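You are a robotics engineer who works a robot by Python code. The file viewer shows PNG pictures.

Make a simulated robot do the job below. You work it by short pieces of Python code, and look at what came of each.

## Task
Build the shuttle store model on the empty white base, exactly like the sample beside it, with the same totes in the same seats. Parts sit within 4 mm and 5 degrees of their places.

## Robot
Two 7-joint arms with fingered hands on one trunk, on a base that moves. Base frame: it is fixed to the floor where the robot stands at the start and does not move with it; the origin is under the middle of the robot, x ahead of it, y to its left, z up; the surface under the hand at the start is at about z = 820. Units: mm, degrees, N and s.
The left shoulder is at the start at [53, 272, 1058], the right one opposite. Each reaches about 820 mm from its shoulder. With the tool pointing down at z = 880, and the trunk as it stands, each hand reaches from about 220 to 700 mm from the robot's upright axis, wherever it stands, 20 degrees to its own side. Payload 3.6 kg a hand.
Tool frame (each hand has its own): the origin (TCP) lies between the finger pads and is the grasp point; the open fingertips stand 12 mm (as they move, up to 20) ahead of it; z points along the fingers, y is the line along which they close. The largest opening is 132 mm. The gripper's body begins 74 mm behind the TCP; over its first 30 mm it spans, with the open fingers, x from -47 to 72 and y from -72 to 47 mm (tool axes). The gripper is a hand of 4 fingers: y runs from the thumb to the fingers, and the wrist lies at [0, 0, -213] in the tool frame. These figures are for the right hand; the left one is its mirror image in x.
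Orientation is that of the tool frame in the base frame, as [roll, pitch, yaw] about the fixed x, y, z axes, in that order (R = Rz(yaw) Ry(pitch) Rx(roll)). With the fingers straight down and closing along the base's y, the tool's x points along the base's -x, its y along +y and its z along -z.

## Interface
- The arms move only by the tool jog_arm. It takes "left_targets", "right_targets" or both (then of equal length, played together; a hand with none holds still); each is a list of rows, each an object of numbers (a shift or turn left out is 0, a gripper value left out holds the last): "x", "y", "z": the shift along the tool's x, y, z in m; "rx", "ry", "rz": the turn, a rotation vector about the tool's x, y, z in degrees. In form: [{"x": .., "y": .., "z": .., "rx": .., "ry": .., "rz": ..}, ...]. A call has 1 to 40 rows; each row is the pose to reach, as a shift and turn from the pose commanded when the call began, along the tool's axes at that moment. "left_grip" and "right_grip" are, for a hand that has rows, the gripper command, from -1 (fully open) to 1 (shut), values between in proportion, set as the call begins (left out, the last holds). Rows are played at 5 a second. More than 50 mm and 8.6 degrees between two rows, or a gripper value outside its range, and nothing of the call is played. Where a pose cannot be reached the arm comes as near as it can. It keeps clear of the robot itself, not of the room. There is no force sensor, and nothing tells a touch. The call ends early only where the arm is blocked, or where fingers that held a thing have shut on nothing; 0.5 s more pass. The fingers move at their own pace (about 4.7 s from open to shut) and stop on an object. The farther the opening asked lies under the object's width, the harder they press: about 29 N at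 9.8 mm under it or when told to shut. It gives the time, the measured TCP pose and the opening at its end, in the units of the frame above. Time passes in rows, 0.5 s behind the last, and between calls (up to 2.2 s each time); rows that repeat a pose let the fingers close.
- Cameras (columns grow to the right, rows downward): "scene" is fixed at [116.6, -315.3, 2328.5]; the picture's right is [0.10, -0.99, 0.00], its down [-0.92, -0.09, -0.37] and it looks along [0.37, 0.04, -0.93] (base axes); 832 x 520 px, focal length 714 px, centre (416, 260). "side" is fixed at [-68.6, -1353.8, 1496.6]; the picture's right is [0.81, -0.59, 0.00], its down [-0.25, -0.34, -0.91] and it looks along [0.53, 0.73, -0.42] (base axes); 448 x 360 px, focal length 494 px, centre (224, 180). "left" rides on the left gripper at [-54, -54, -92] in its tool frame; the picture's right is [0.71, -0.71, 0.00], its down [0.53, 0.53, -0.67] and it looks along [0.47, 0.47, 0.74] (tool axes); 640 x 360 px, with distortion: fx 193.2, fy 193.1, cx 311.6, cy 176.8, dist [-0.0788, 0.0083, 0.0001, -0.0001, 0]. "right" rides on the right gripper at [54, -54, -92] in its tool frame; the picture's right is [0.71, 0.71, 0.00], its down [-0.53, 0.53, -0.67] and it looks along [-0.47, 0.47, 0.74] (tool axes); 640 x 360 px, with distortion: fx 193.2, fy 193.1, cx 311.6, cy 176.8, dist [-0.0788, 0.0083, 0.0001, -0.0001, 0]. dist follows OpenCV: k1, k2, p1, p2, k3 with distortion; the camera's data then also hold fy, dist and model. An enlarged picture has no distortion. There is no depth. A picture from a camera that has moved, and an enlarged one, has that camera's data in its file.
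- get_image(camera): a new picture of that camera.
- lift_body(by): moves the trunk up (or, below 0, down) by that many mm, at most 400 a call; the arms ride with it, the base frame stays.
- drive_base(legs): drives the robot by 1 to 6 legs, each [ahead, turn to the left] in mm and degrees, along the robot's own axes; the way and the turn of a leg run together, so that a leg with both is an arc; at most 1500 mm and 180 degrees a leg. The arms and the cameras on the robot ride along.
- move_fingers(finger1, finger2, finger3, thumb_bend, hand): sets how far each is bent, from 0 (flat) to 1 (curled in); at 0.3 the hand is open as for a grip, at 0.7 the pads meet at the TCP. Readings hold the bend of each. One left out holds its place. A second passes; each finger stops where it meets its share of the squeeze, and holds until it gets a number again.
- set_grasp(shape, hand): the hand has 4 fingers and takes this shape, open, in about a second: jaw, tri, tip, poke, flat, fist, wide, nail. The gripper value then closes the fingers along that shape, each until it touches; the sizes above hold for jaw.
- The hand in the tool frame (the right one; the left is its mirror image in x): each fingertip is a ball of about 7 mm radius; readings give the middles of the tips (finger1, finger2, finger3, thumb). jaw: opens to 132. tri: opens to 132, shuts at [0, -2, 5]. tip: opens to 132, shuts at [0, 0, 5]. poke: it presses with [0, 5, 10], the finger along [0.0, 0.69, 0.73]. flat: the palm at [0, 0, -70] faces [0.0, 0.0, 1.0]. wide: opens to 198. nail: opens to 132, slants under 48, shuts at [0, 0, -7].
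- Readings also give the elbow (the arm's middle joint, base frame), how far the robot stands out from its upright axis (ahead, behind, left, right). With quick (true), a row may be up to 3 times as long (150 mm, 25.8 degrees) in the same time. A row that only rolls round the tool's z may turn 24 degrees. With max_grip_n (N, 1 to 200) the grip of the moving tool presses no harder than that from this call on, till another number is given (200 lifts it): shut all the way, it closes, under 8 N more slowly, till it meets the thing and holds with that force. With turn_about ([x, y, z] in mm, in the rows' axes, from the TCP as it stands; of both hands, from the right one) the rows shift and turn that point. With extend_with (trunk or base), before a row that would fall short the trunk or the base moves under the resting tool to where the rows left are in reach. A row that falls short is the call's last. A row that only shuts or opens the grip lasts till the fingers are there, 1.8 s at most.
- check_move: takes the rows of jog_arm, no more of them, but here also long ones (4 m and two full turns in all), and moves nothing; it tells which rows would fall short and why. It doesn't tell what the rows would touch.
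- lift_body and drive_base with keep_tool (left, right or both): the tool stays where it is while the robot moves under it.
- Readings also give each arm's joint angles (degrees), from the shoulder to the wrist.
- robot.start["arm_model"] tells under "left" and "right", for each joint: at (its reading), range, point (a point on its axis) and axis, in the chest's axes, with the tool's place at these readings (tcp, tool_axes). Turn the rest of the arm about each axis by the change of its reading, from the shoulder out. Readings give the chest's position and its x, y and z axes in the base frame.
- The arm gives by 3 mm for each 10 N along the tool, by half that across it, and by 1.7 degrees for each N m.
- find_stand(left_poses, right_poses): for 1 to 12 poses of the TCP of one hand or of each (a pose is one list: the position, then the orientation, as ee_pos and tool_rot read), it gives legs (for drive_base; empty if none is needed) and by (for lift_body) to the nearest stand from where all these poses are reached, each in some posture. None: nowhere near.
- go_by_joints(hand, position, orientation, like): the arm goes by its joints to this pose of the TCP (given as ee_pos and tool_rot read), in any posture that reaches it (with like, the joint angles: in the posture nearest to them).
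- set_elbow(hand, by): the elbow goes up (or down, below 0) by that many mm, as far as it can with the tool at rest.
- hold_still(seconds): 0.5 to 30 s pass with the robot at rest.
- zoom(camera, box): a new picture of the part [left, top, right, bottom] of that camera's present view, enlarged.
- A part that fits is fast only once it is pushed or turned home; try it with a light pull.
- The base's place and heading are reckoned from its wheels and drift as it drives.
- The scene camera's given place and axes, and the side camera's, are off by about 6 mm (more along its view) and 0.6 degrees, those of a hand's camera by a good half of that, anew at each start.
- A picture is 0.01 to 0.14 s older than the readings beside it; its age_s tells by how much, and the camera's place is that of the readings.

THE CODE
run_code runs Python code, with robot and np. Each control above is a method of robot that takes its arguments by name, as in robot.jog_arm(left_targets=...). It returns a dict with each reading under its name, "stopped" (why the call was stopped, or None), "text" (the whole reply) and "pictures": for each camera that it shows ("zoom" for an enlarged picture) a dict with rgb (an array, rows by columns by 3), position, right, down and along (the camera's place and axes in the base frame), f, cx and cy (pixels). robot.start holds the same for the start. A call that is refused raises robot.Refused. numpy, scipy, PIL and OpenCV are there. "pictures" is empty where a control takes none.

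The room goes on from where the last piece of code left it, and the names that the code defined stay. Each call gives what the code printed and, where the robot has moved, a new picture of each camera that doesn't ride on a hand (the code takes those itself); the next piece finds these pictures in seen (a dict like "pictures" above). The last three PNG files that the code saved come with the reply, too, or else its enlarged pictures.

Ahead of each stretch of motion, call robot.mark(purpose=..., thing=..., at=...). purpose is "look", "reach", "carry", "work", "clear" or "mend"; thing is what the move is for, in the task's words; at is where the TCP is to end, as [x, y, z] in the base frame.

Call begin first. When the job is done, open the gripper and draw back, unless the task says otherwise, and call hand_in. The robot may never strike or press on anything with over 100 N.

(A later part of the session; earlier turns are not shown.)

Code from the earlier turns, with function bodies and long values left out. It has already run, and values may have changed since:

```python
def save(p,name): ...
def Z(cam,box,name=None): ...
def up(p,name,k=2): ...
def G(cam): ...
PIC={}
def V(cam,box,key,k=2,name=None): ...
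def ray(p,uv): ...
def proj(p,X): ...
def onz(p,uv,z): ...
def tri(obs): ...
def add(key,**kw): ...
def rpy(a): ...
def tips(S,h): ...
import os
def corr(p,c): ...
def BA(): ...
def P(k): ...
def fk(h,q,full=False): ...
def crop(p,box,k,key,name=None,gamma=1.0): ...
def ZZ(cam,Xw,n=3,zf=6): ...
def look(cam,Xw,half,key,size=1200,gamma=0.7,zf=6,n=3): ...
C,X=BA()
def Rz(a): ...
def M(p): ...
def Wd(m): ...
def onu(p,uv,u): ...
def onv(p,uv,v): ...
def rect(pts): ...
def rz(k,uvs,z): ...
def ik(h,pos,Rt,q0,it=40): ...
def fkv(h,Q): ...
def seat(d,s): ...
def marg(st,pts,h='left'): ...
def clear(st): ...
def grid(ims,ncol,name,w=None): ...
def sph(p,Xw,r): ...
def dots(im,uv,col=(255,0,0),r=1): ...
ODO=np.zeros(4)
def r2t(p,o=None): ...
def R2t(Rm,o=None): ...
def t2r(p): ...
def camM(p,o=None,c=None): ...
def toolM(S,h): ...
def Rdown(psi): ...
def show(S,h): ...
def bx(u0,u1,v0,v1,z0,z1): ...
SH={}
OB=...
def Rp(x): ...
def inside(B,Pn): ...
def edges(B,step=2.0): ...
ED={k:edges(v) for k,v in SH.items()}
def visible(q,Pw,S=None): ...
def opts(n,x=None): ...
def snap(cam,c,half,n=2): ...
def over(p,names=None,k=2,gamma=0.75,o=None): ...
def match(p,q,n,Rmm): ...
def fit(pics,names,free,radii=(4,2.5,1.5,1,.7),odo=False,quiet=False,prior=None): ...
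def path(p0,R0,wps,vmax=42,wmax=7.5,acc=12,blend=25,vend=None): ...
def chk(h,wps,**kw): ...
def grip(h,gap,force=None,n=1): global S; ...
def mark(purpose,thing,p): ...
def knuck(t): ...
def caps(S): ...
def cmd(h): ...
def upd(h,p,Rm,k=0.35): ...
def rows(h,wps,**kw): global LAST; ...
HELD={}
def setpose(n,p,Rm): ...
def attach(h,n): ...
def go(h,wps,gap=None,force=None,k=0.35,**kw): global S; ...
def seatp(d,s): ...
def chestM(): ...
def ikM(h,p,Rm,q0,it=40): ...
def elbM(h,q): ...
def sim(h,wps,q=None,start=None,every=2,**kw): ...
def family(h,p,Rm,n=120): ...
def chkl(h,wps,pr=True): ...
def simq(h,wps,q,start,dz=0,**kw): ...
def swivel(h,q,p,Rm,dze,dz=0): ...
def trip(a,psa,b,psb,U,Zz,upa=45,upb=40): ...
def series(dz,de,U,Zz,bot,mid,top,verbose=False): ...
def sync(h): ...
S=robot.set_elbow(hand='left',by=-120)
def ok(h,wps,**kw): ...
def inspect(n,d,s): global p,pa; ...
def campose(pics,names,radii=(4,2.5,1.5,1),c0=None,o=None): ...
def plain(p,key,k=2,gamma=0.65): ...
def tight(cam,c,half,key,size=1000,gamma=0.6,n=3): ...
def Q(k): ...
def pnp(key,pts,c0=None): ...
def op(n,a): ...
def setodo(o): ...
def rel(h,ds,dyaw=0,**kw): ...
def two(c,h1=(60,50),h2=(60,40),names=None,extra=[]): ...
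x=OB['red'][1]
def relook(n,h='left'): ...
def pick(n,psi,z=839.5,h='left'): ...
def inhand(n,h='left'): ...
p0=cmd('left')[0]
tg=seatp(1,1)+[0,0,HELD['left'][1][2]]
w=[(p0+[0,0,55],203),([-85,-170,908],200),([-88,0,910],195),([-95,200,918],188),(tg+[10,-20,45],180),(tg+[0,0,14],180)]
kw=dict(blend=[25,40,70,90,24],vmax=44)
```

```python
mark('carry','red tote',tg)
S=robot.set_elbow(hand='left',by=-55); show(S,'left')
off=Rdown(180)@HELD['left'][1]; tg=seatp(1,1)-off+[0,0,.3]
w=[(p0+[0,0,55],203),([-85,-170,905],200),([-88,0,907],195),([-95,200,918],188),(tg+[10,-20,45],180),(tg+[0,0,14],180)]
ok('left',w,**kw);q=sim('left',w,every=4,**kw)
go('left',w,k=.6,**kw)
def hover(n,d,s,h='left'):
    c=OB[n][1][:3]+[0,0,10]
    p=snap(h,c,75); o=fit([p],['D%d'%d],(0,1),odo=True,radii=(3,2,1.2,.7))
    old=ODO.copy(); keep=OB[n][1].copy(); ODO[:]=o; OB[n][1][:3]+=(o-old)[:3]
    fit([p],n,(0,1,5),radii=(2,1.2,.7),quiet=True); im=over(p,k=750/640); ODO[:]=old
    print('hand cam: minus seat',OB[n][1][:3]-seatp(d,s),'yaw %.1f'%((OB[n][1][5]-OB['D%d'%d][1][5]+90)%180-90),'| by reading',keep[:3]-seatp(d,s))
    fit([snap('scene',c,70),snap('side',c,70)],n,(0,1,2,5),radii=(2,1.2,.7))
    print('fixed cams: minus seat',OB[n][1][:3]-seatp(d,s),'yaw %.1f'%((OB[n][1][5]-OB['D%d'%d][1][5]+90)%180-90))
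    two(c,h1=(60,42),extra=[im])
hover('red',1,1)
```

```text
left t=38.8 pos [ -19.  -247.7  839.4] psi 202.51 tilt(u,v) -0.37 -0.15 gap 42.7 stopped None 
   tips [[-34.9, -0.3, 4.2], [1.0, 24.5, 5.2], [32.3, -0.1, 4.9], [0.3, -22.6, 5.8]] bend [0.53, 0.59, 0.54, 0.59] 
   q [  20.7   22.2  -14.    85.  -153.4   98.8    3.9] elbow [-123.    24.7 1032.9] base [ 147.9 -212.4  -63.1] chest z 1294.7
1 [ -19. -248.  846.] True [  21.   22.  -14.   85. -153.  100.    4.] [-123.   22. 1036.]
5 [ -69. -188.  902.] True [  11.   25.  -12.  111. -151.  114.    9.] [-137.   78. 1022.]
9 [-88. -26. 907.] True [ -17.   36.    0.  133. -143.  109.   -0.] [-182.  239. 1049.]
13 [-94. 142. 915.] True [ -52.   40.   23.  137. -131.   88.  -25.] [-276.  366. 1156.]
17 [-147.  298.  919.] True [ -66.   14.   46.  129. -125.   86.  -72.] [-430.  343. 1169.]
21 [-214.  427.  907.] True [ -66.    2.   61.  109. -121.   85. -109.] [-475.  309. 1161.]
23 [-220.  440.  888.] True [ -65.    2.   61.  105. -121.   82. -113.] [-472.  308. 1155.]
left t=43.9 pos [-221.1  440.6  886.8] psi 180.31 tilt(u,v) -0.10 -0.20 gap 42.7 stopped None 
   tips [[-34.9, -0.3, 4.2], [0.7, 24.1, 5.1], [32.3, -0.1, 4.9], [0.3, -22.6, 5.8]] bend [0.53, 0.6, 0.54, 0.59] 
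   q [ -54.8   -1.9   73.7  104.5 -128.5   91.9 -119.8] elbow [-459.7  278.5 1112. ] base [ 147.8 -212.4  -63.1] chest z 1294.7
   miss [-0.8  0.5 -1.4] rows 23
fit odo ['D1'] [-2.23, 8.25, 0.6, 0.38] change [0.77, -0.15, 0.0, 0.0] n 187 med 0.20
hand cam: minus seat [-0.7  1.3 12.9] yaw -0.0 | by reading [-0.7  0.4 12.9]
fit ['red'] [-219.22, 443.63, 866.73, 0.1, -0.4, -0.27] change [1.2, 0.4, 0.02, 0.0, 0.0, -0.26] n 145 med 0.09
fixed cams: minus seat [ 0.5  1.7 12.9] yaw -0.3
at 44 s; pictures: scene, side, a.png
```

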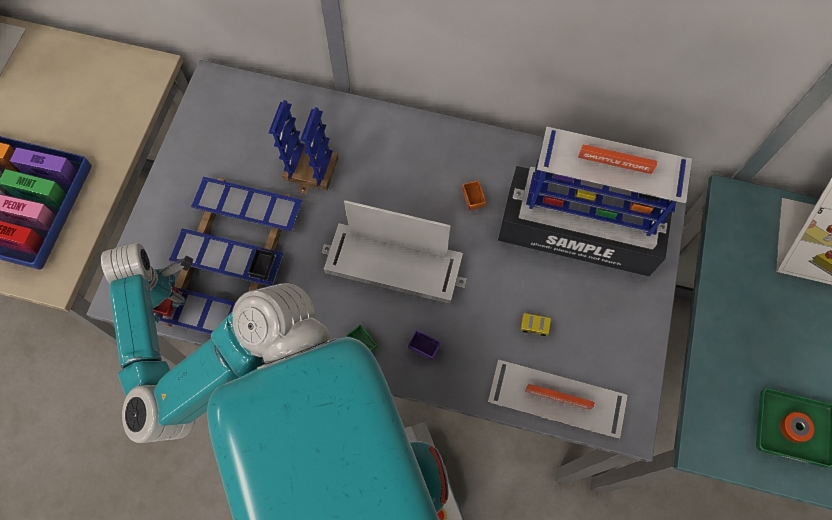

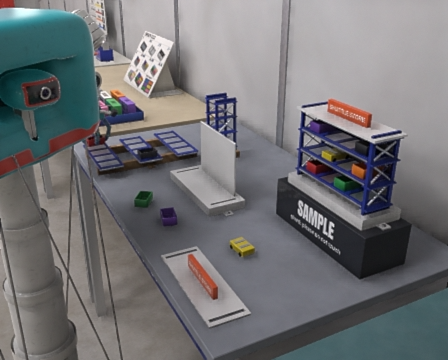

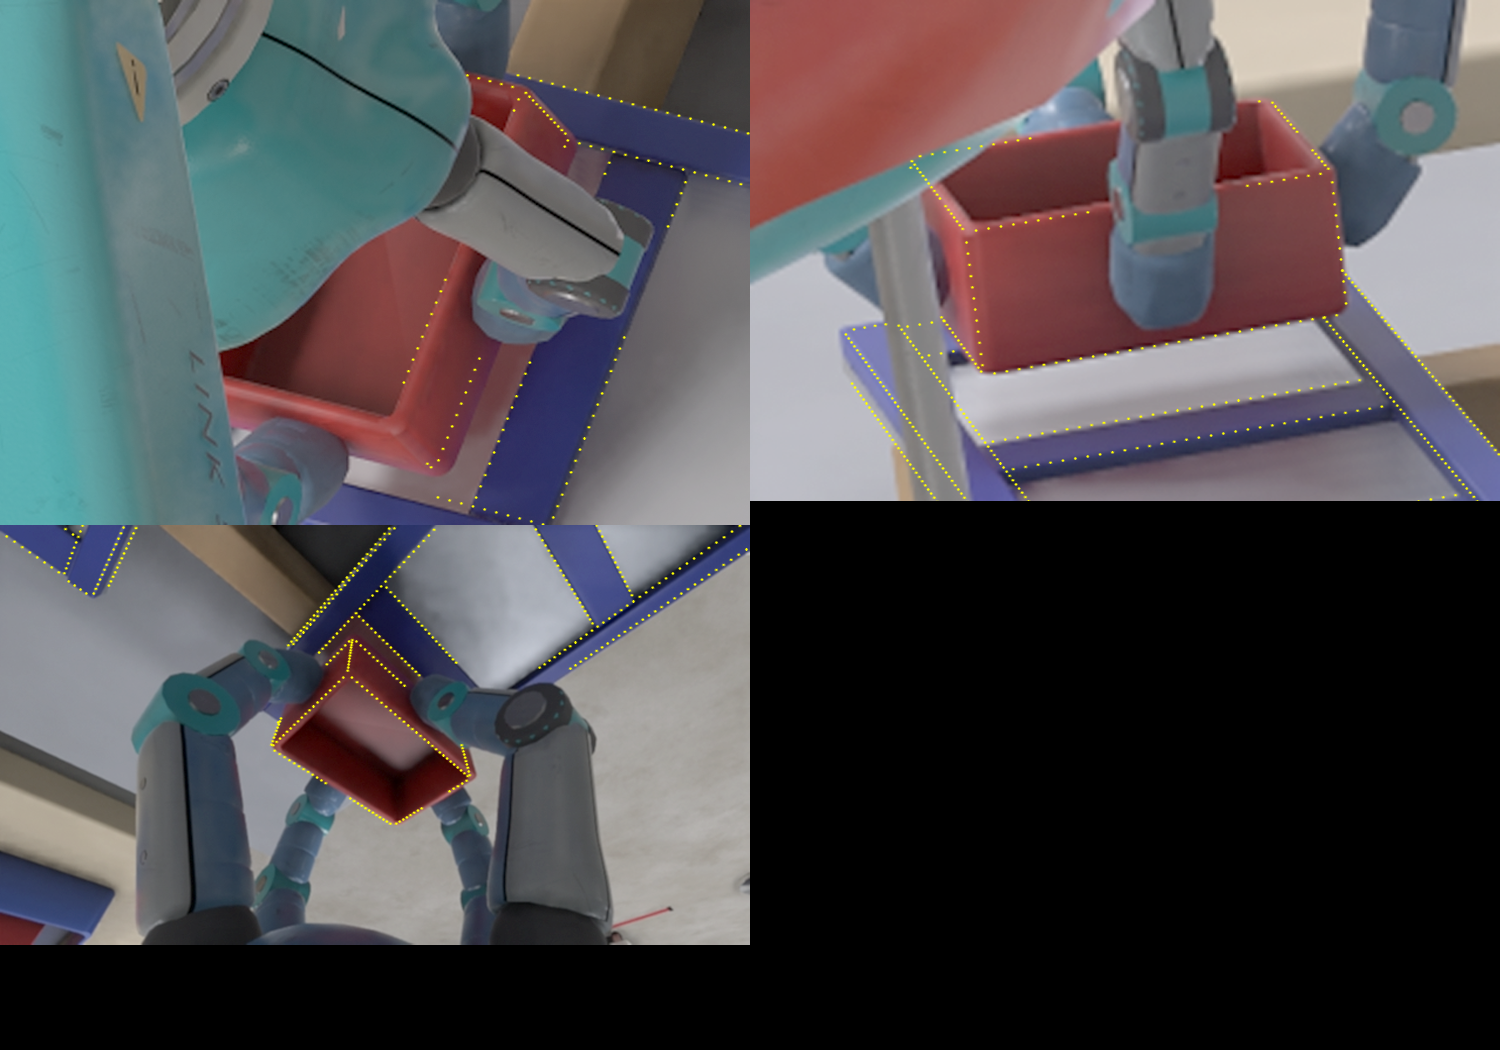

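```python
def place(n,d,s,dl,dyaw=0,h='left'):
    rel(h,[dl],dyaw=dyaw,acc=4)
    mark('clear',n+(' tote' if n!='shuttle' else ''),cmd(h)[0]+[0,0,40])
    grip(h,76); HELD.pop(h)
    OB[n][1]=np.array([*seatp(d,s)+[0,0,.3],0,0,0.]); c=seatp(d,s)+[0,0,10]
    two(c,h1=(60,40))
place('red',1,1,(0,-0.6,-12.4))
```

```text
left t=45.1 pos [-221.2  440.6  875. ] psi 180.31 tilt(u,v) -0.10 -0.20 gap 43.1 stopped None 
   tips [[-34.9, -0.3, 4.2], [1.1, 24.4, 5.1], [32.3, -0.1, 4.9], [0.3, -22.6, 5.8]] bend [0.53, 0.6, 0.54, 0.59] 
   q [ -54.3   -2.1   72.8  103.1 -129.3   90.2 -120.4] elbow [-458.7  274.  1107.2] base [ 147.8 -212.4  -63.1] chest z 1294.7
   miss [-0.4  0.9  0. ] rows 4
left t=46.5 pos [-222.9  439.6  873.1] psi 180.31 tilt(u,v) -0.10 -0.20 gap 76.3 stopped None 
   tips [[-46.3, -0.3, 5.4], [0.2, 43.5, 4.5], [45.0, 0.6, 5.3], [0.1, -43.8, 5.2]] bend [0.46, 0.47, 0.47, 0.47] 
   q [ -54.2   -2.3   72.7  103.  -129.5   90.  -120.4] elbow [-460.3  274.8 1105.9] base [ 147.8 -212.4  -63.1] chest z 1294.7
at 46 s; pictures: scene, side, a.png
```

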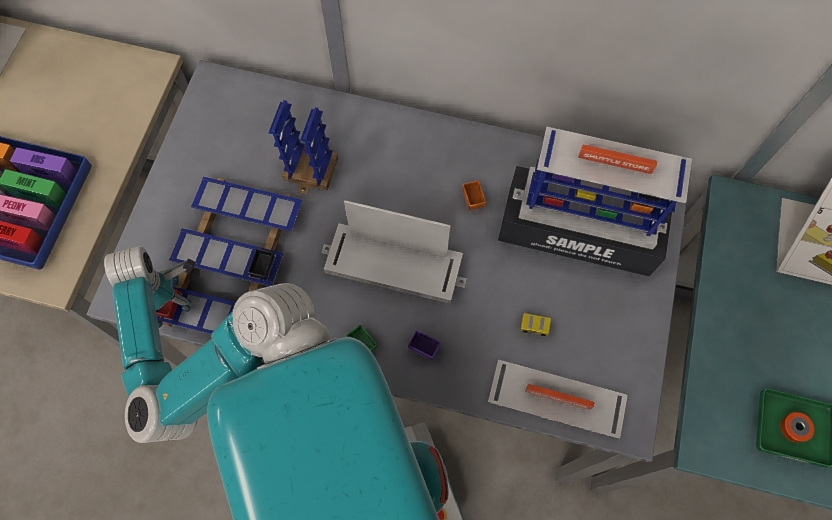

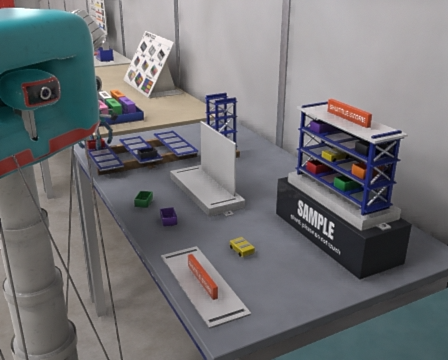

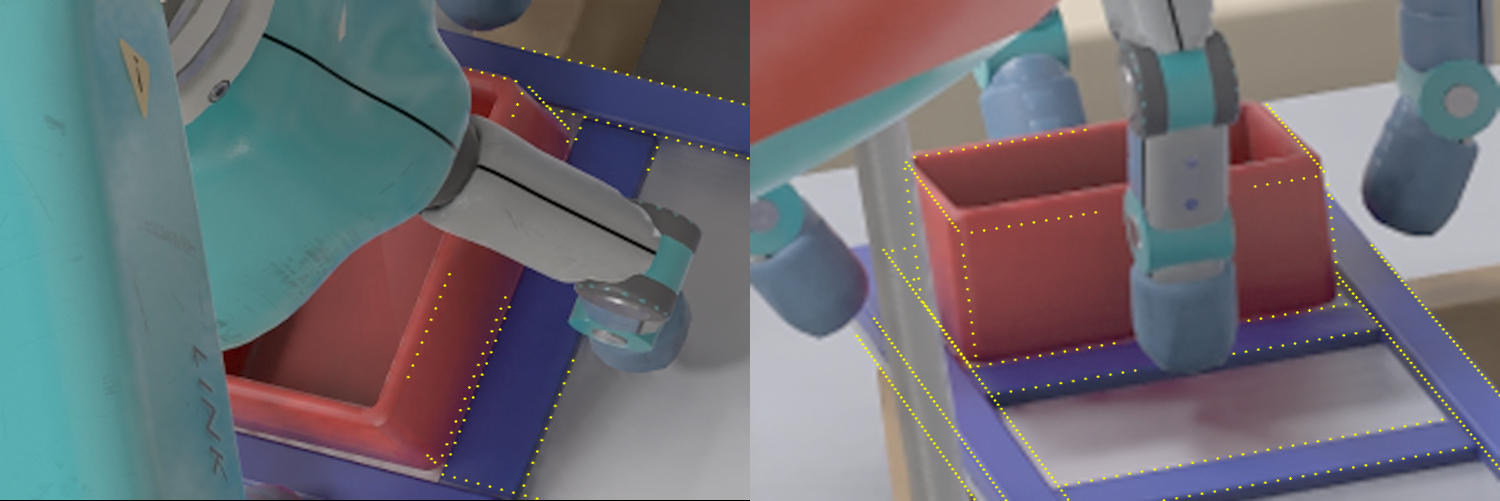

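```python
c=seatp(1,1)+[0,0,12]
tight('scene',c,(45,40),'t1',size=900);tight('side',c,(48,32),'t2',size=900);tight('left',c,(60,50),'t3',size=1000);
```

```text
at 46 s; pictures: t1.png, t2.png, t3.png
```

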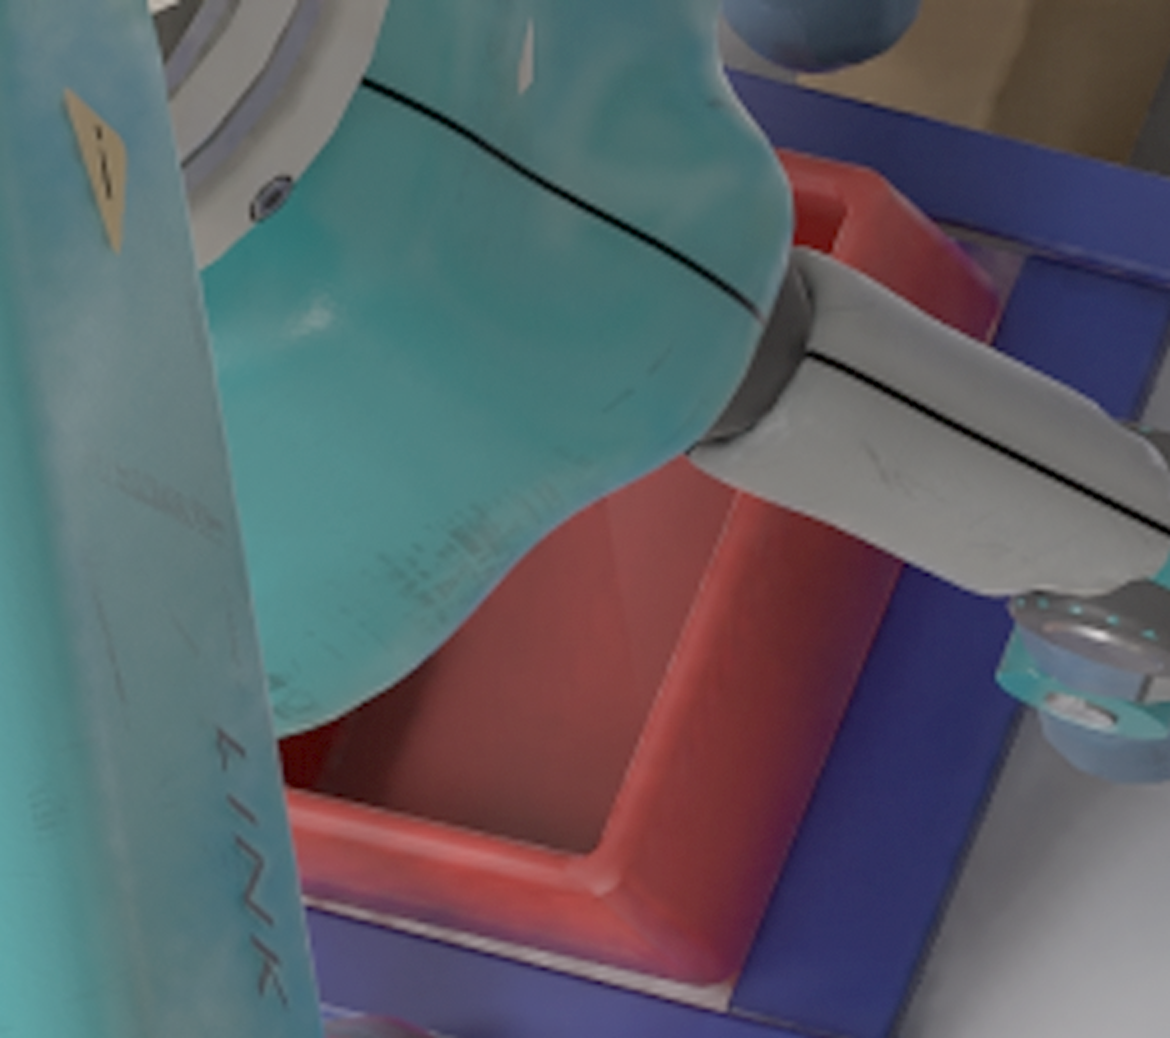

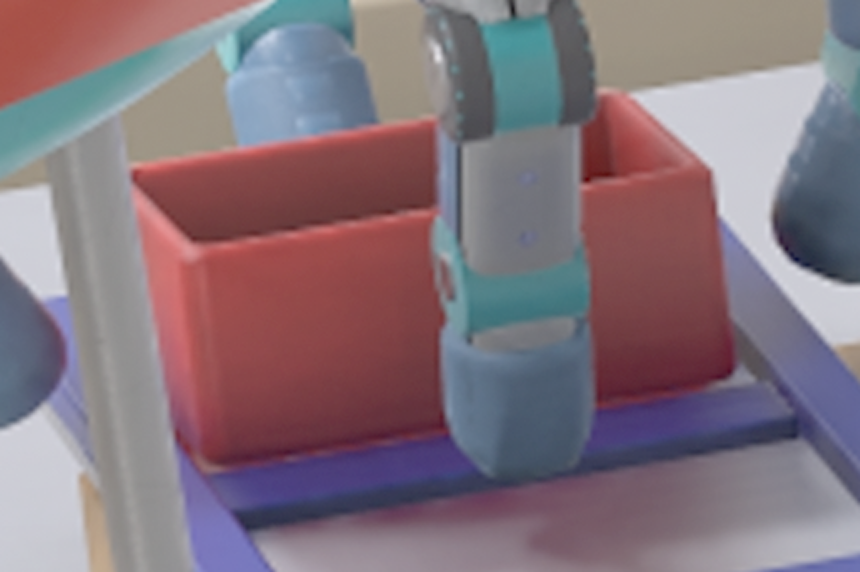

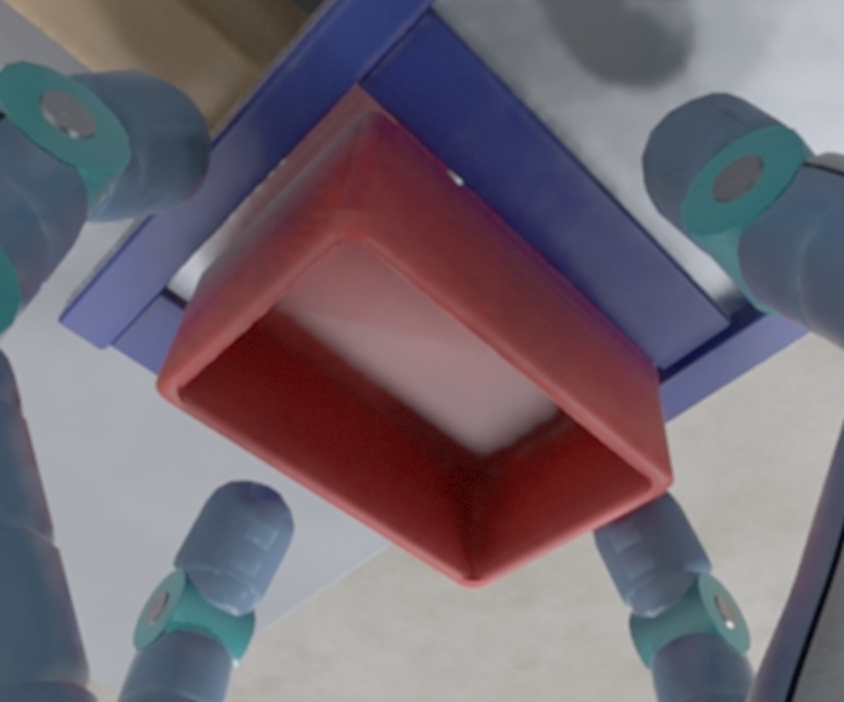

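```python
for n,a,b in[('botFR',(737,990),(205,473)),('botBR',(1006,296),(737,376)),('topFR',(608,890),(195,253)),('topBR',(878,172),(714,168)),('seatBR',(1028,255),(765,382))]:
    print(n,tri([(Q('t1'),a),(Q('t2'),b)]))
mark('mend','red tote',cmd('left')[0])
S=robot.move_fingers(hand='left',thumb_bend=0.605);show(S,'left')
p=tight('left',c,(60,42),'t3',size=1000);os.remove('t3.png')
two(c,h1=(60,40),extra=[over(p,k=750/p['rgb'].shape[1],gamma=1)])
```

```text
botFR (array([-250.6,  420.6,  856.6]), [0.4, 0.4])
botBR (array([-192. ,  420.8,  857.4]), [0.4, 0.4])
topFR (array([-249.5,  422.7,  881.3]), [0.7, 0.7])
topBR (array([-191. ,  424.3,  880.9]), [0.1, 0.1])
seatBR (array([-188.5,  421. ,  856.1]), [0.0, 0.0])
left t=47.6 pos [-223.   439.7  873.3] psi 180.31 tilt(u,v) -0.10 -0.20 gap 35.6 stopped None 
   tips [[-44.6, 0.3, 5.5], [0.2, 43.5, 4.5], [45.0, 0.6, 5.3], [-0.2, -23.7, 5.0]] bend [0.47, 0.47, 0.47, 0.6] 
   q [ -54.2   -2.3   72.7  103.  -129.4   90.  -120.4] elbow [-460.3  274.8 1105.9] base [ 147.8 -212.4  -63.1] chest z 1294.7
at 48 s; pictures: scene, side, a.png
```

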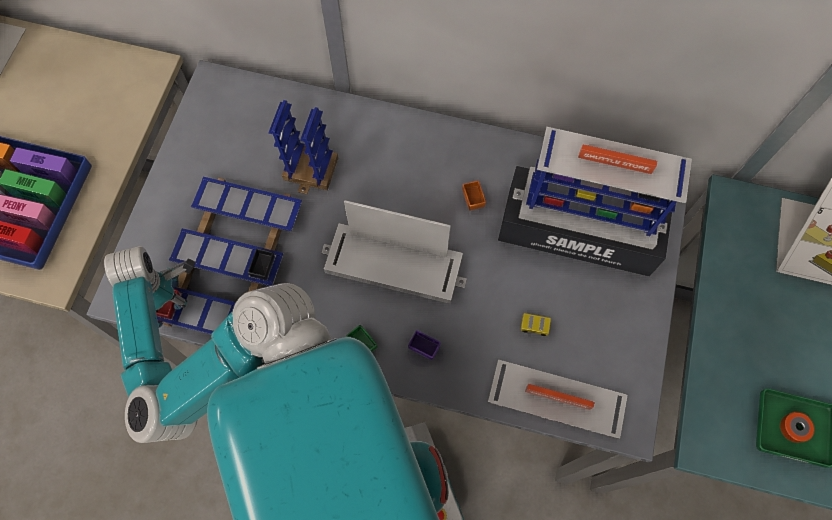

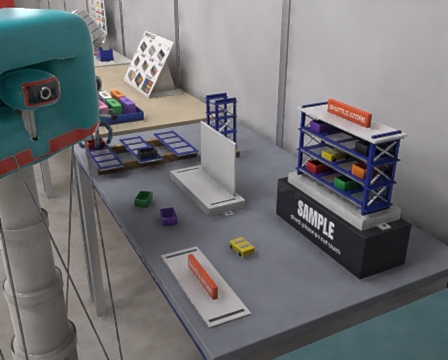

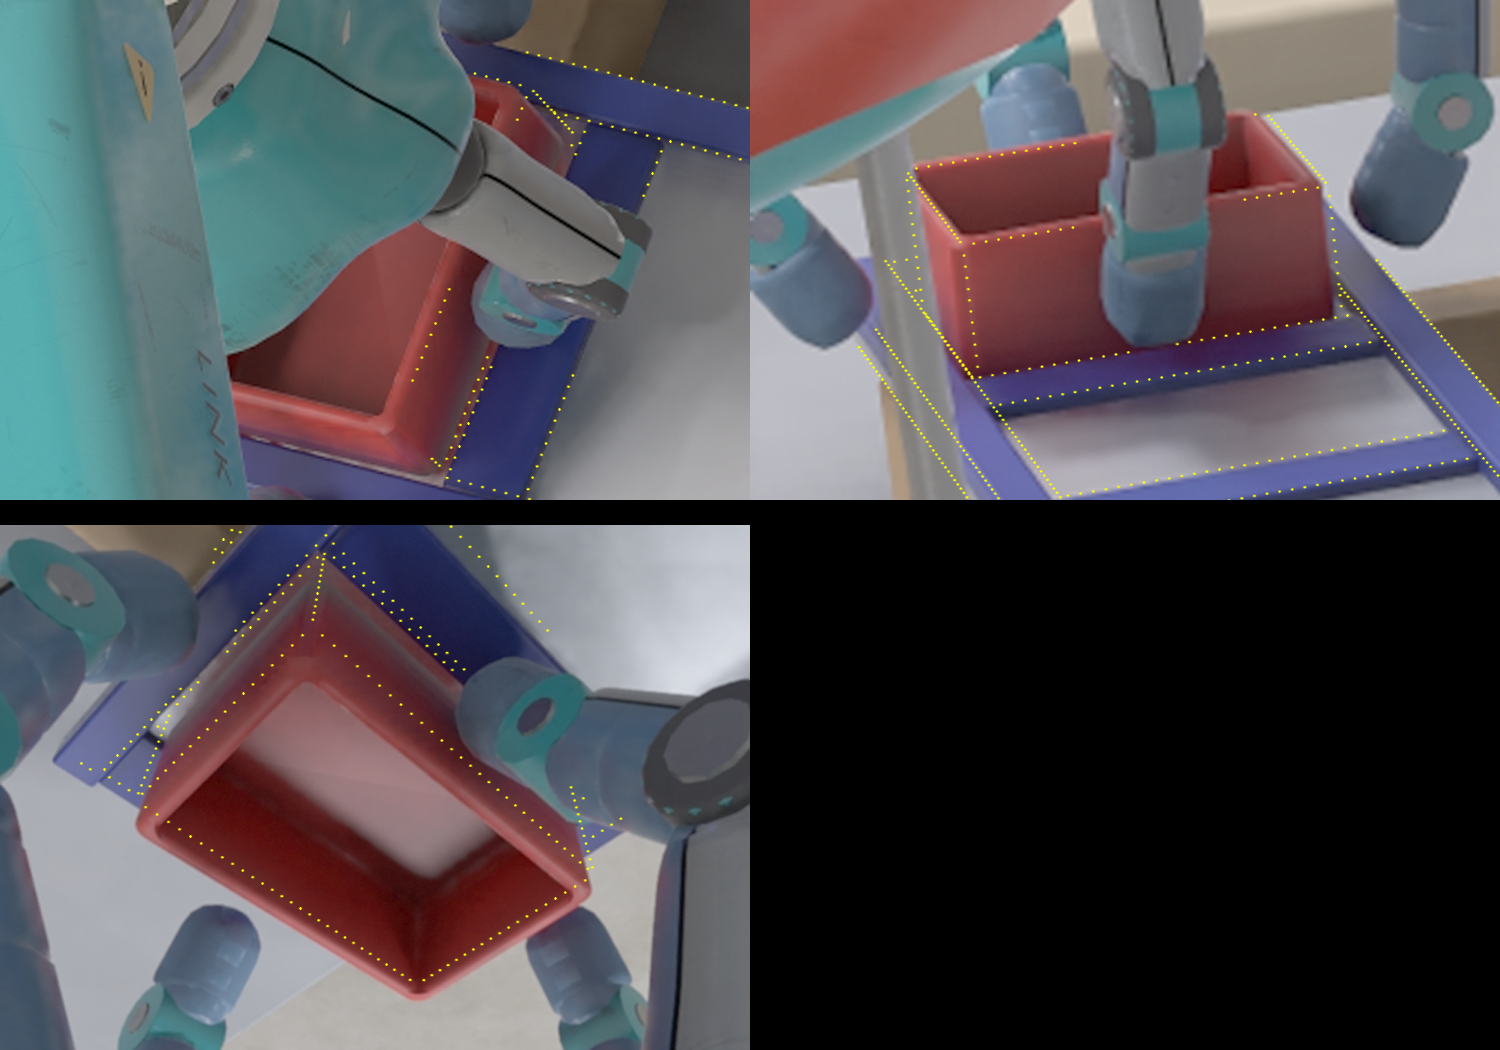

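```python
mark('clear','red tote',cmd('left')[0]+[0,0,40])
grip('left',72)
a=tight('scene',c,(45,40),'t1',size=700);b=tight('side',c,(48,32),'t2',size=800);
```

```text
left t=48.4 pos [-223.   439.7  873.3] psi 180.31 tilt(u,v) -0.10 -0.20 gap 72.2 stopped None 
   tips [[-43.5, -0.3, 4.5], [0.3, 43.1, 5.2], [43.5, -0.6, 4.5], [0.0, -42.4, 4.8]] bend [0.48, 0.48, 0.48, 0.48] 
   q [ -54.2   -2.3   72.7  103.  -129.4   90.  -120.4] elbow [-460.3  274.8 1105.9] base [ 147.8 -212.4  -63.1] chest z 1294.7
at 48 s; pictures: scene, side, t1.png, t2.png
```

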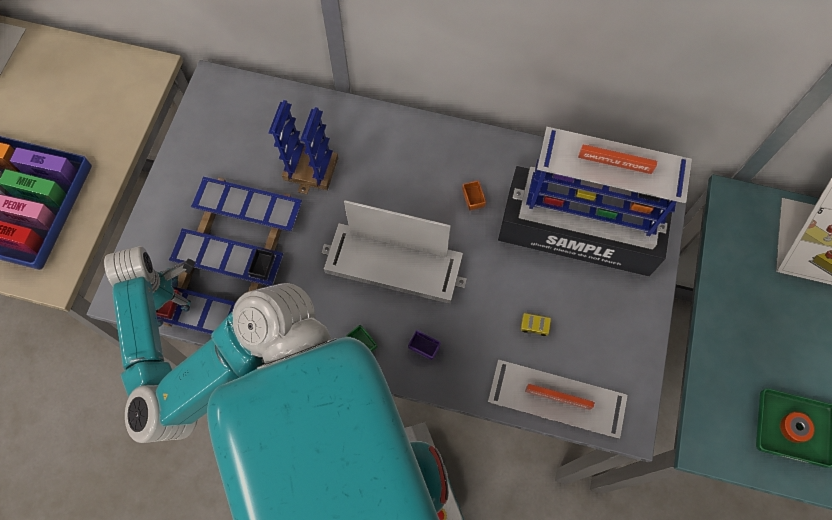

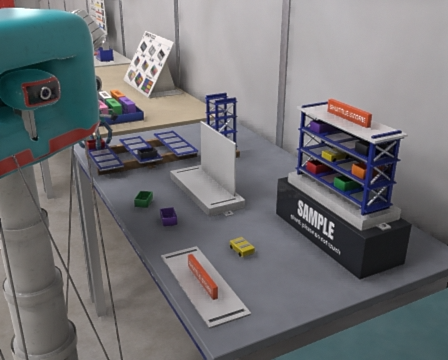

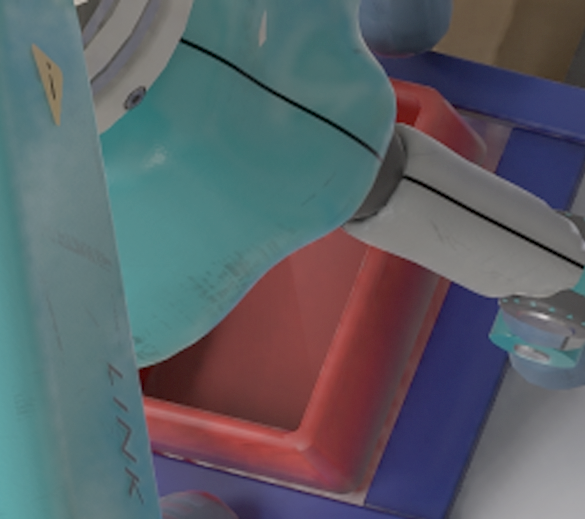

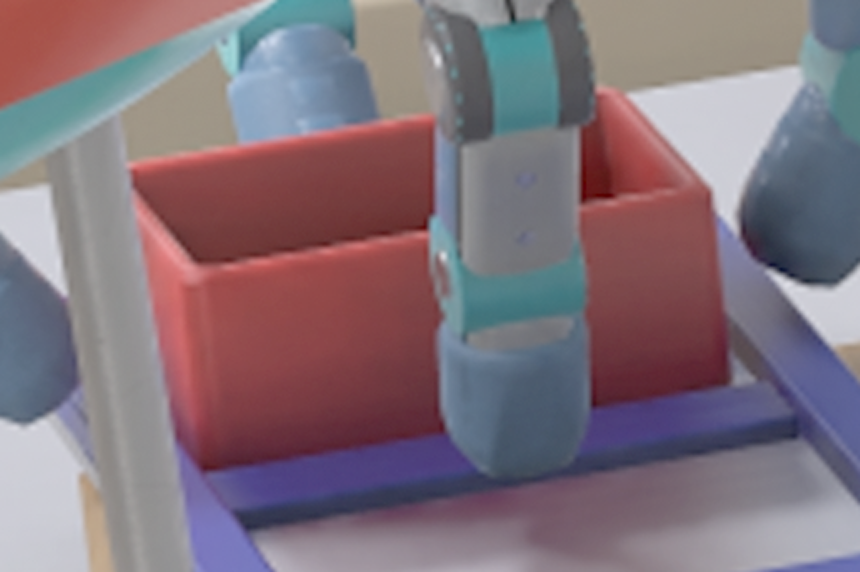

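```python
print(tri([(Q('t1'),(303,447)),(Q('t2'),(194,273))]),tri([(Q('t1'),(436,88)),(Q('t2'),(710,187))]))
SH['tote']=[bx(-29.2,29.2,-19.2,19.2,0,24)];ED['tote']=edges(SH['tote'])
x=OB['shuttle'][1];upd('left',*cmd('left'),k=.5);p0=cmd('left')[0]
mark('reach','shuttle',[x[0],x[1],837])
ps=x[5]+270
w=[(p0+[0,0,44],180),([-95,200,920],181),([-88,0,900],182),([-82,-170,890],183),([x[0],x[1],885],ps),([x[0],x[1],862],ps)]
kw=dict(blend=[18,90,70,50,20],vmax=44)
ok('left',w,**kw);go('left',w,gap=78,k=.6,**kw)
o=relook('shuttle')
```

```text
(array([-249.4,  423.9,  878.6]), [0.5, 0.5]) (array([-191.1,  425.8,  878.2]), [0.1, 0.1])
left t=54.3 pos [ -60.5 -336.2  863.4] psi 182.91 tilt(u,v) 0.01 -0.20 gap 77.7 stopped None 
   tips [[-45.1, -0.7, 5.1], [0.8, 44.9, 5.1], [45.2, 0.1, 5.2], [-0.5, -45.9, 5.6]] bend [0.47, 0.47, 0.46, 0.46] 
   q [  39.9   27.6  -41.1   75.1 -134.1   90.3    4.5] elbow [ -77.3  -47.8 1097.7] base [ 147.8 -212.4  -63.1] chest z 1294.0
   miss [-3.6 -1.1  1.4] rows 24
fit ['shuttle'] [-57.04, -335.03, 819.3, 0.0, 0.0, -86.95] change [-0.2, 0.04, 0.0, 0.0, 0.0, -0.33] n 182 med 0.17
fit odo ['shuttle'] [-3.2, 10.34, -1.89, 0.38] change [-0.2, 1.94, -2.49, 0.0] n 162 med 0.14
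at 54 s; pictures: scene, side, a.png
```

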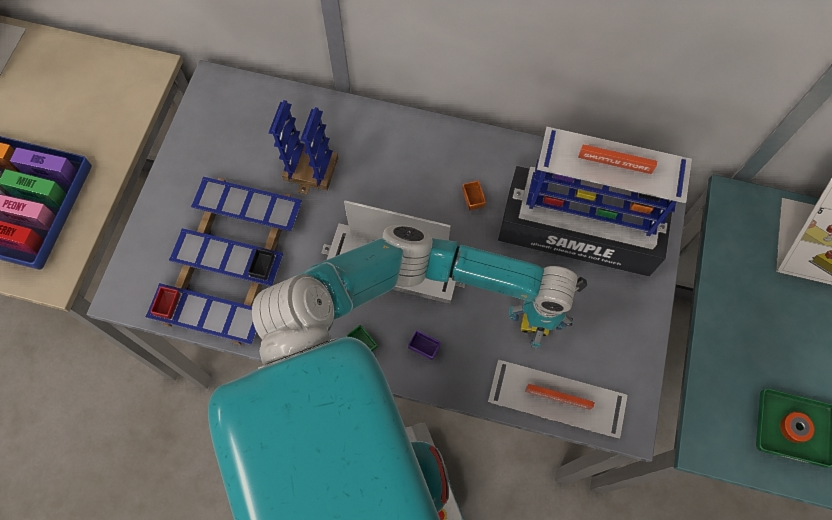

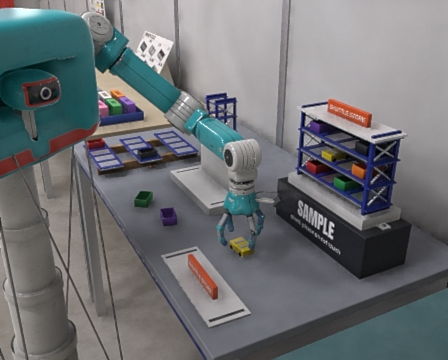

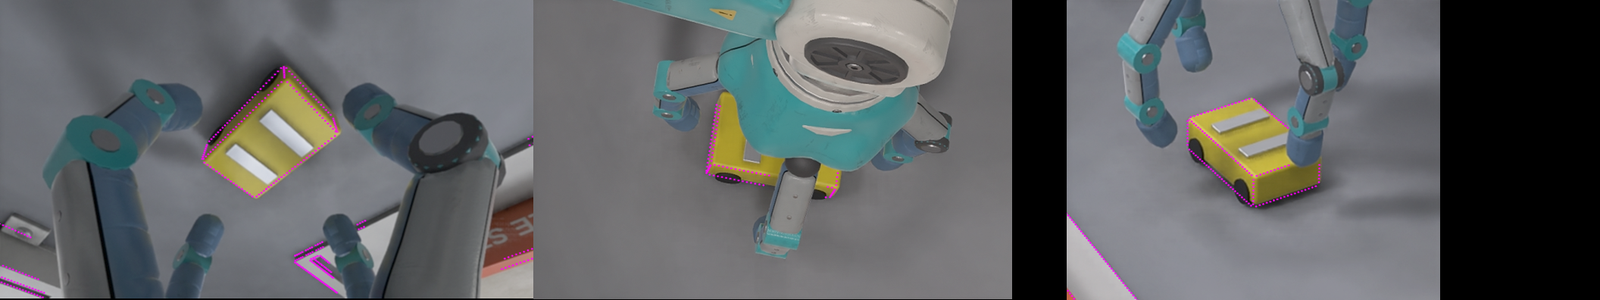

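```python
def pick(n,psi,z=839.5,h='left',d=(0,0)):
    x=OB[n][1]
    go(h,[([x[0]+d[0],x[1]+d[1],z],psi)],vmax=25,acc=8,k=.5)
    grip(h,0,force=12); inhand(n,h)
pick('shuttle',ps,837,d=(1,-.3))
two(OB['shuttle'][1][:3]+[0,0,10],h1=(60,40))
p0=cmd('left')[0]
off=Rdown(270)@HELD['left'][1]; tg=seatp(3,2)-off+[0,0,.3]
w=[(p0+[0,0,50],184),([-85,-170,895],200),([-88,0,900],220),([-75,190,918],245),(tg+[-10,-15,45],270),(tg+[0,0,11],270)]
kw=dict(blend=[25,60,70,70,24],vmax=44)
chk('left',w,**kw);q=sim('left',w,every=3,**kw)
```

```text
left t=55.4 pos [ -56.3 -335.9  838.4] psi 183.61 tilt(u,v) 0.12 -0.29 gap 77.7 stopped None 
   tips [[-45.1, -0.7, 5.1], [0.8, 44.9, 5.1], [45.2, 0.1, 5.2], [-0.5, -45.9, 5.6]] bend [0.47, 0.47, 0.46, 0.46] 
   q [  38.8   25.6  -40.8   70.2 -136.1   86.8    2.2] elbow [ -83.5  -48.3 1089.5] base [ 147.8 -212.4  -63.1] chest z 1294.1
   miss [-0.3 -0.6  1.4] rows 4
left t=57.7 pos [ -56.4 -335.9  838.5] psi 183.61 tilt(u,v) 0.12 -0.29 gap 49.1 stopped None 
   tips [[-24.1, 0.5, 5.3], [-0.1, 35.0, 4.3], [24.3, 0.4, 5.2], [0.8, -32.5, 5.1]] bend [0.6, 0.53, 0.6, 0.53] 
   q [  38.8   25.6  -40.8   70.3 -136.1   86.8    2.3] elbow [ -83.4  -52.  1090.1] base [ 147.8 -212.4  -63.1] chest z 1294.1
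fit ['shuttle'] [-58.29, -333.23, 819.3, 0.0, 0.0, -85.91] change [-1.67, 1.47, 0.0, 0.0, 0.0, 1.03] n 78 med 0.17
in hand [ 1.8  2.8 19.2]
23 rows: every row is in reach
left fingertips at the last pose, as now bent (base frame): [[800.0, 172.0, 876.0], [762.0, 154.0, 876.0], [792.0, 124.0, 876.0], [829.0, 143.0, 876.0]]
1 [ -56. -336.  844.] True [  39.   26.  -41.   71. -136.   88.    3.] [ -82.  -49. 1091.]
4 [ -64. -291.  890.] True [  33.   33.  -37.   90. -134.   97.   12.] [ -64.   -2. 1088.]
7 [ -83. -164.  895.] True [  13.   45.  -29.  116. -134.  100.   28.] [ -68.  123. 1077.]
10 [-87. -35. 899.] True [ -13.   56.  -14.  132. -132.   93.   37.] [-101.  254. 1116.]
13 [-82.  93. 909.] True [ -46.   61.    9.  135. -128.   78.   38.] [-171.  357. 1200.]
16 [-56. 216. 918.] True [ -66.   52.   29.  125. -118.   69.   27.] [-251.  395. 1246.]
19 [ 11. 325. 918.] True [ -63.   51.   38.  101. -106.   70.   14.] [-250.  392. 1236.]
22 [ 50. 385. 890.] True [ -55.   53.   35.   79. -102.   69.    5.] [-218.  379. 1212.]
23 [ 52. 388. 884.] True [ -54.   53.   35.   77. -103.   69.    4.] [-215.  377. 1208.]
at 58 s; pictures: scene, side, a.png
```

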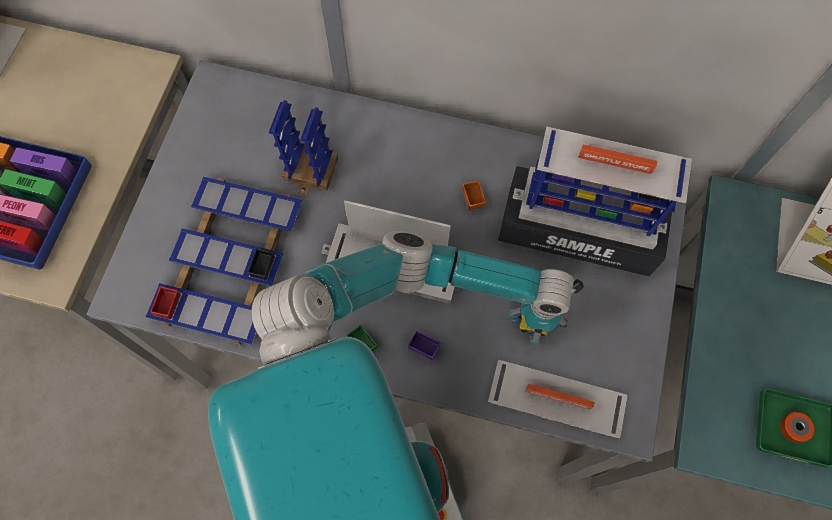

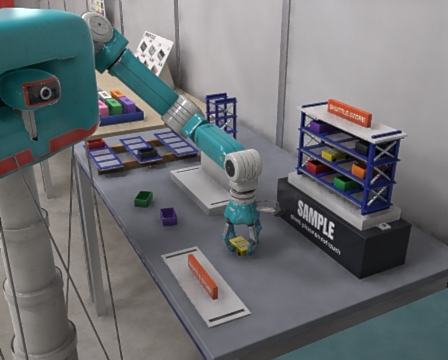

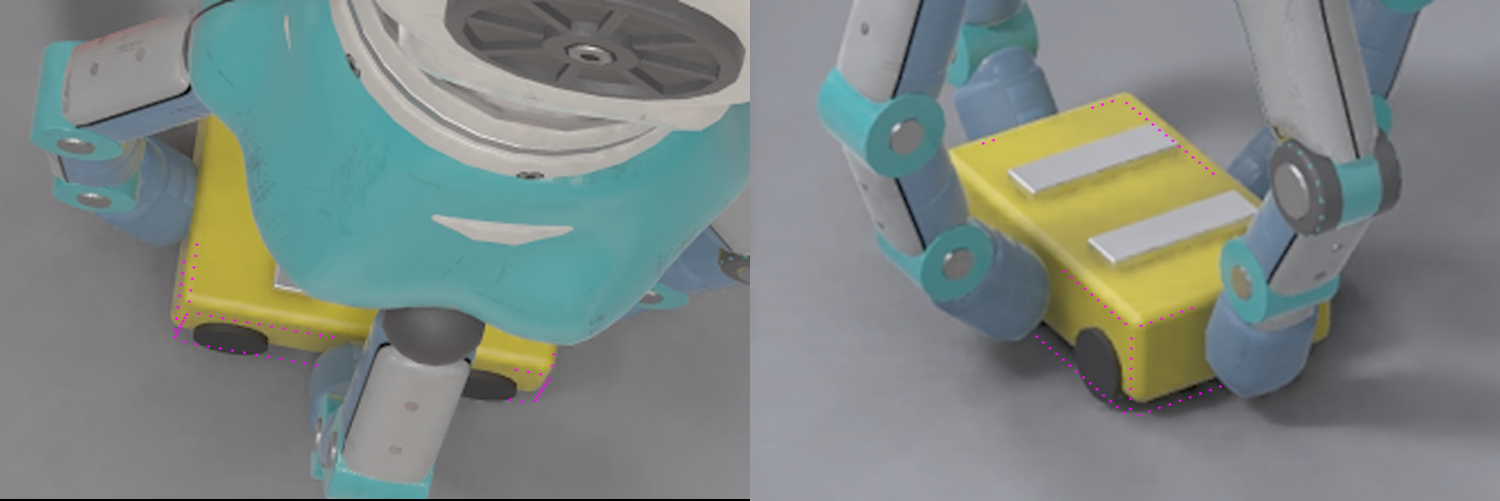

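```python
SH['shuttle']=[bx(-29,29,-19,19,2.5,18.3)];ED['shuttle']=edges(SH['shuttle'])
MC=np.array([[.7071,-.7071,0],[.527,.527,-.667],[.4716,.4716,.745]])
C['left'][:3]+=MC@np.array([-.6,-.8,0])
def inhand(n,h='left'):
    p,Rm=toolM(S,h); t=np.array(S[h+'_fingertips']); c=p+Rm@[(t[0,0]+t[2,0])/2,(t[1,1]+t[3,1])/2,0]
    OB[n][1][:2]=c[:2]; attach(h,n)
OB['shuttle'][1][5]=-86.5;inhand('shuttle')
off=Rdown(270)@HELD['left'][1]; tg=seatp(3,2)-off+[0,0,.3]
w=[(p0+[0,0,50],184),([-85,-170,895],200),([-88,0,900],220),([-75,190,918],245),(tg+[-10,-15,45],270),(tg+[0,0,11],270)]
mark('carry','shuttle',tg)
ok('left',w,**kw);go('left',w,k=.6,**kw)
hover('shuttle',3,2)
```

```text
in hand [ 0.2  1.2 19.2]
left t=62.7 pos [ 48.6 386.6 882.3] psi 270.11 tilt(u,v) -0.30 0.40 gap 49.2 stopped None 
   tips [[-24.1, 0.5, 5.3], [0.2, 33.4, 5.0], [24.3, 0.4, 5.2], [0.8, -32.5, 5.1]] bend [0.6, 0.53, 0.6, 0.53] 
   q [ -44.4   43.4   47.3   77.7 -117.4   82.3   -1.4] elbow [-231.6  354.2 1151.5] base [ 147.8 -212.4  -63.1] chest z 1294.0
   miss [-1.7  0.3 -2. ] rows 23
fit odo ['D3'] [-4.79, 6.86, 0.6, 0.38] change [-1.79, -1.54, 0.0, 0.0] n 186 med 0.36
hand cam: minus seat [-4.2 -1.9  9.3] yaw 1.5 | by reading [-1.8  0.2  9.3]
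fit ['shuttle'] [42.26, 384.11, 865.55, -0.6, 0.3, -0.35] change [-2.56, -0.17, 2.44, 0.0, 0.0, -1.91] n 75 med 0.15
fixed cams: minus seat [-6.8 -2.  11.7] yaw -0.4
at 63 s; pictures: scene, side, a.png
```

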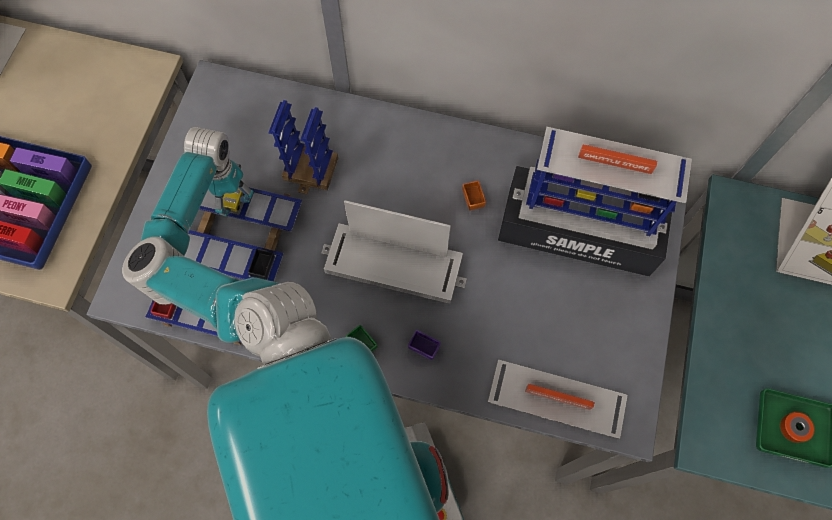

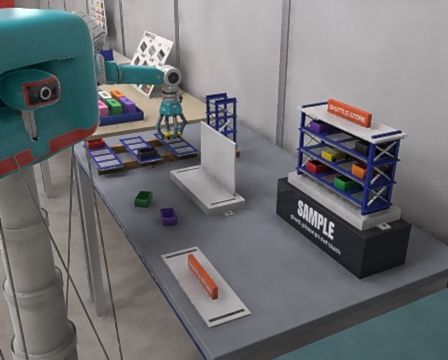

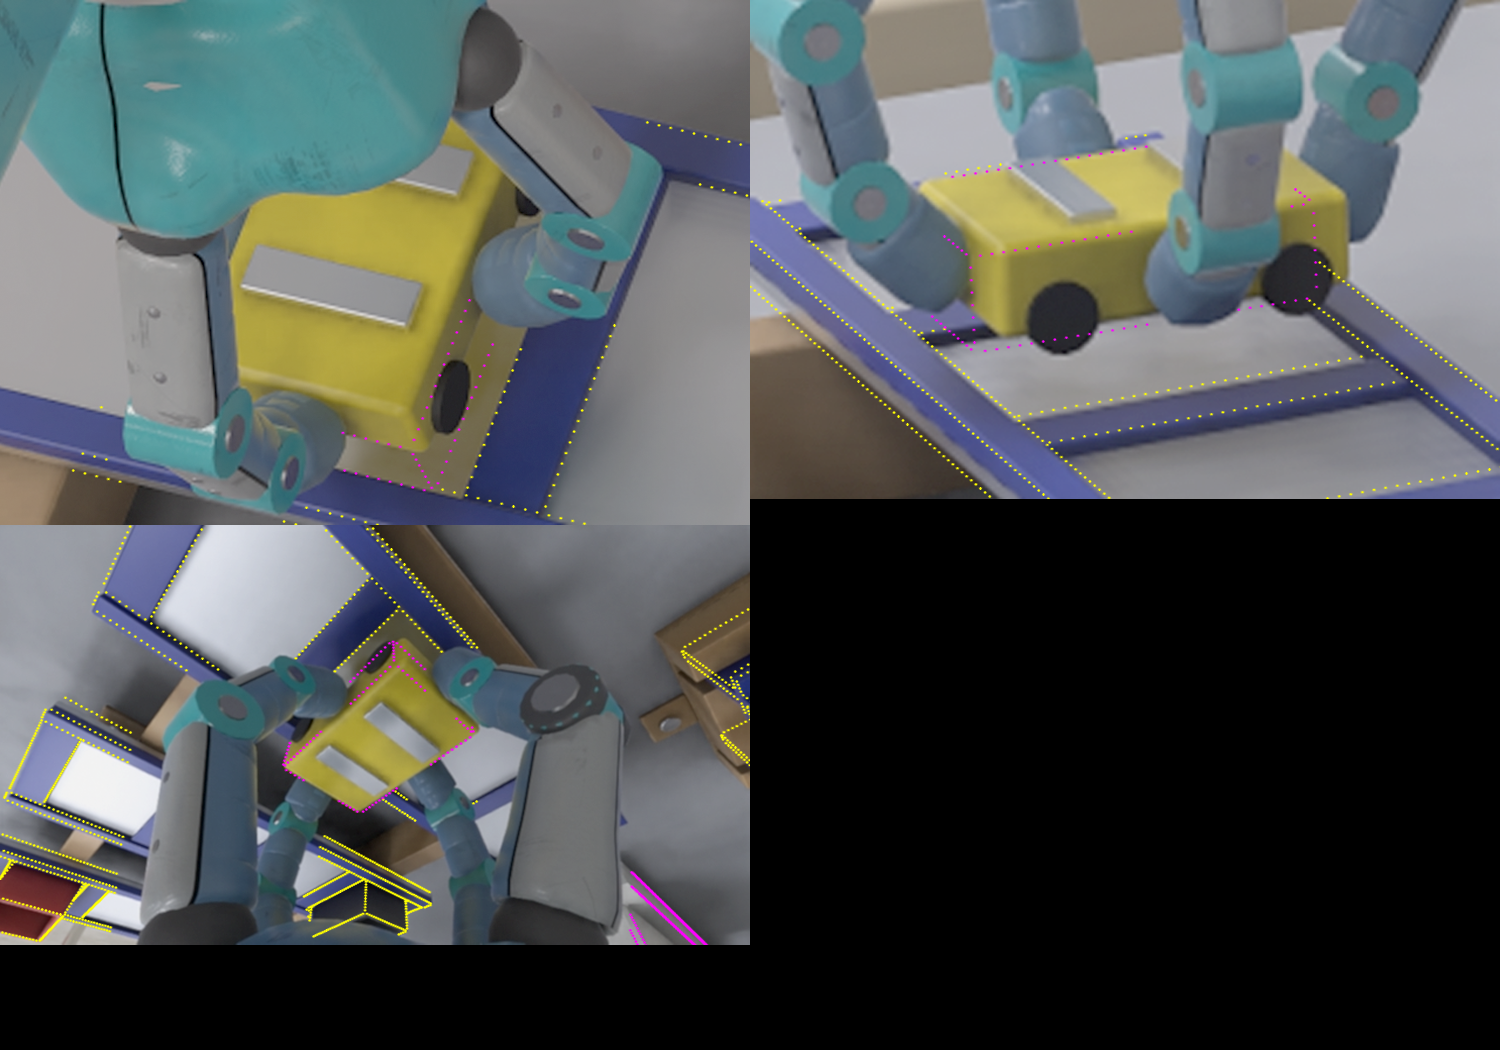

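```python
def t12(a,b):
    k1=750/PIC['t1']['rgb'].shape[1];k2=750/PIC['t2']['rgb'].shape[1]
    r=tri([(Q('t1'),np.array(a)/k1),(Q('t2'),(np.array(b)-[750,0])/k2)]);print(r);return r[0]
fr=t12((413,410),(1004,250));t12((430,455),(1006,338));t12((451,396),(1063,317));t12((405,327),(1077,217));t12((422,283),(1115,211))
print('seat',seatp(3,2),'centre',fr+[29,19,-18.3]-seatp(3,2))
k1=750/PIC['t1']['rgb'].shape[1]
print([onz(Q('t1'),np.array(uv)/k1,886.3) for uv in[(405,327),(422,283),(256,245),(240,288)]])
```

```text
(array([ 19.9, 367.6, 883.7]), [0.1, 0.1])
(array([ 19.2, 368. , 868.9]), [0.2, 0.2])
(array([ 28.9, 367.5, 871. ]), [0.1, 0.1])
(array([ 33.6, 373.2, 884.9]), [0.7, 0.7])
(array([ 40.8, 373.3, 884.9]), [0.1, 0.1])
seat [ 49.  386.1 853.8] centre [-0.2  0.5 11.6]
[array([ 32.4, 372.7, 886.3]), array([ 40.4, 372.8, 886.3]), array([ 40.1, 400.5, 886.3]), array([ 32.3, 400.3, 886.3])]
at 63 s; pictures: none, as the robot has not moved
```

```python
OB['shuttle'][1]=np.array([49,387,865,0,0,0.]);attach('left','shuttle')
rel('left',[(0.3,-0.2,-10.3)],acc=3)
two(seatp(3,2)+[0,0,10],h1=(60,40))
```

```text
in hand [-0.5 -0.5 17.3]
left t=64.2 pos [ 50.8 386.8 871.6] psi 270.11 tilt(u,v) -0.10 0.20 gap 49.2 stopped None 
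   tips [[-24.1, 0.5, 5.3], [0.2, 33.4, 5.0], [24.3, 0.4, 5.2], [0.8, -32.5, 5.1]] bend [0.6, 0.53, 0.6, 0.53] 
   q [ -43.4   43.2   46.2   75.9 -118.    80.9   -2.1] elbow [-229.8  353.6 1148.6] base [ 147.8 -212.4  -63.1] chest z 1294.0
   miss [ 1.2  0.5 -1.2] rows 4
at 64 s; pictures: scene, side, a.png
```

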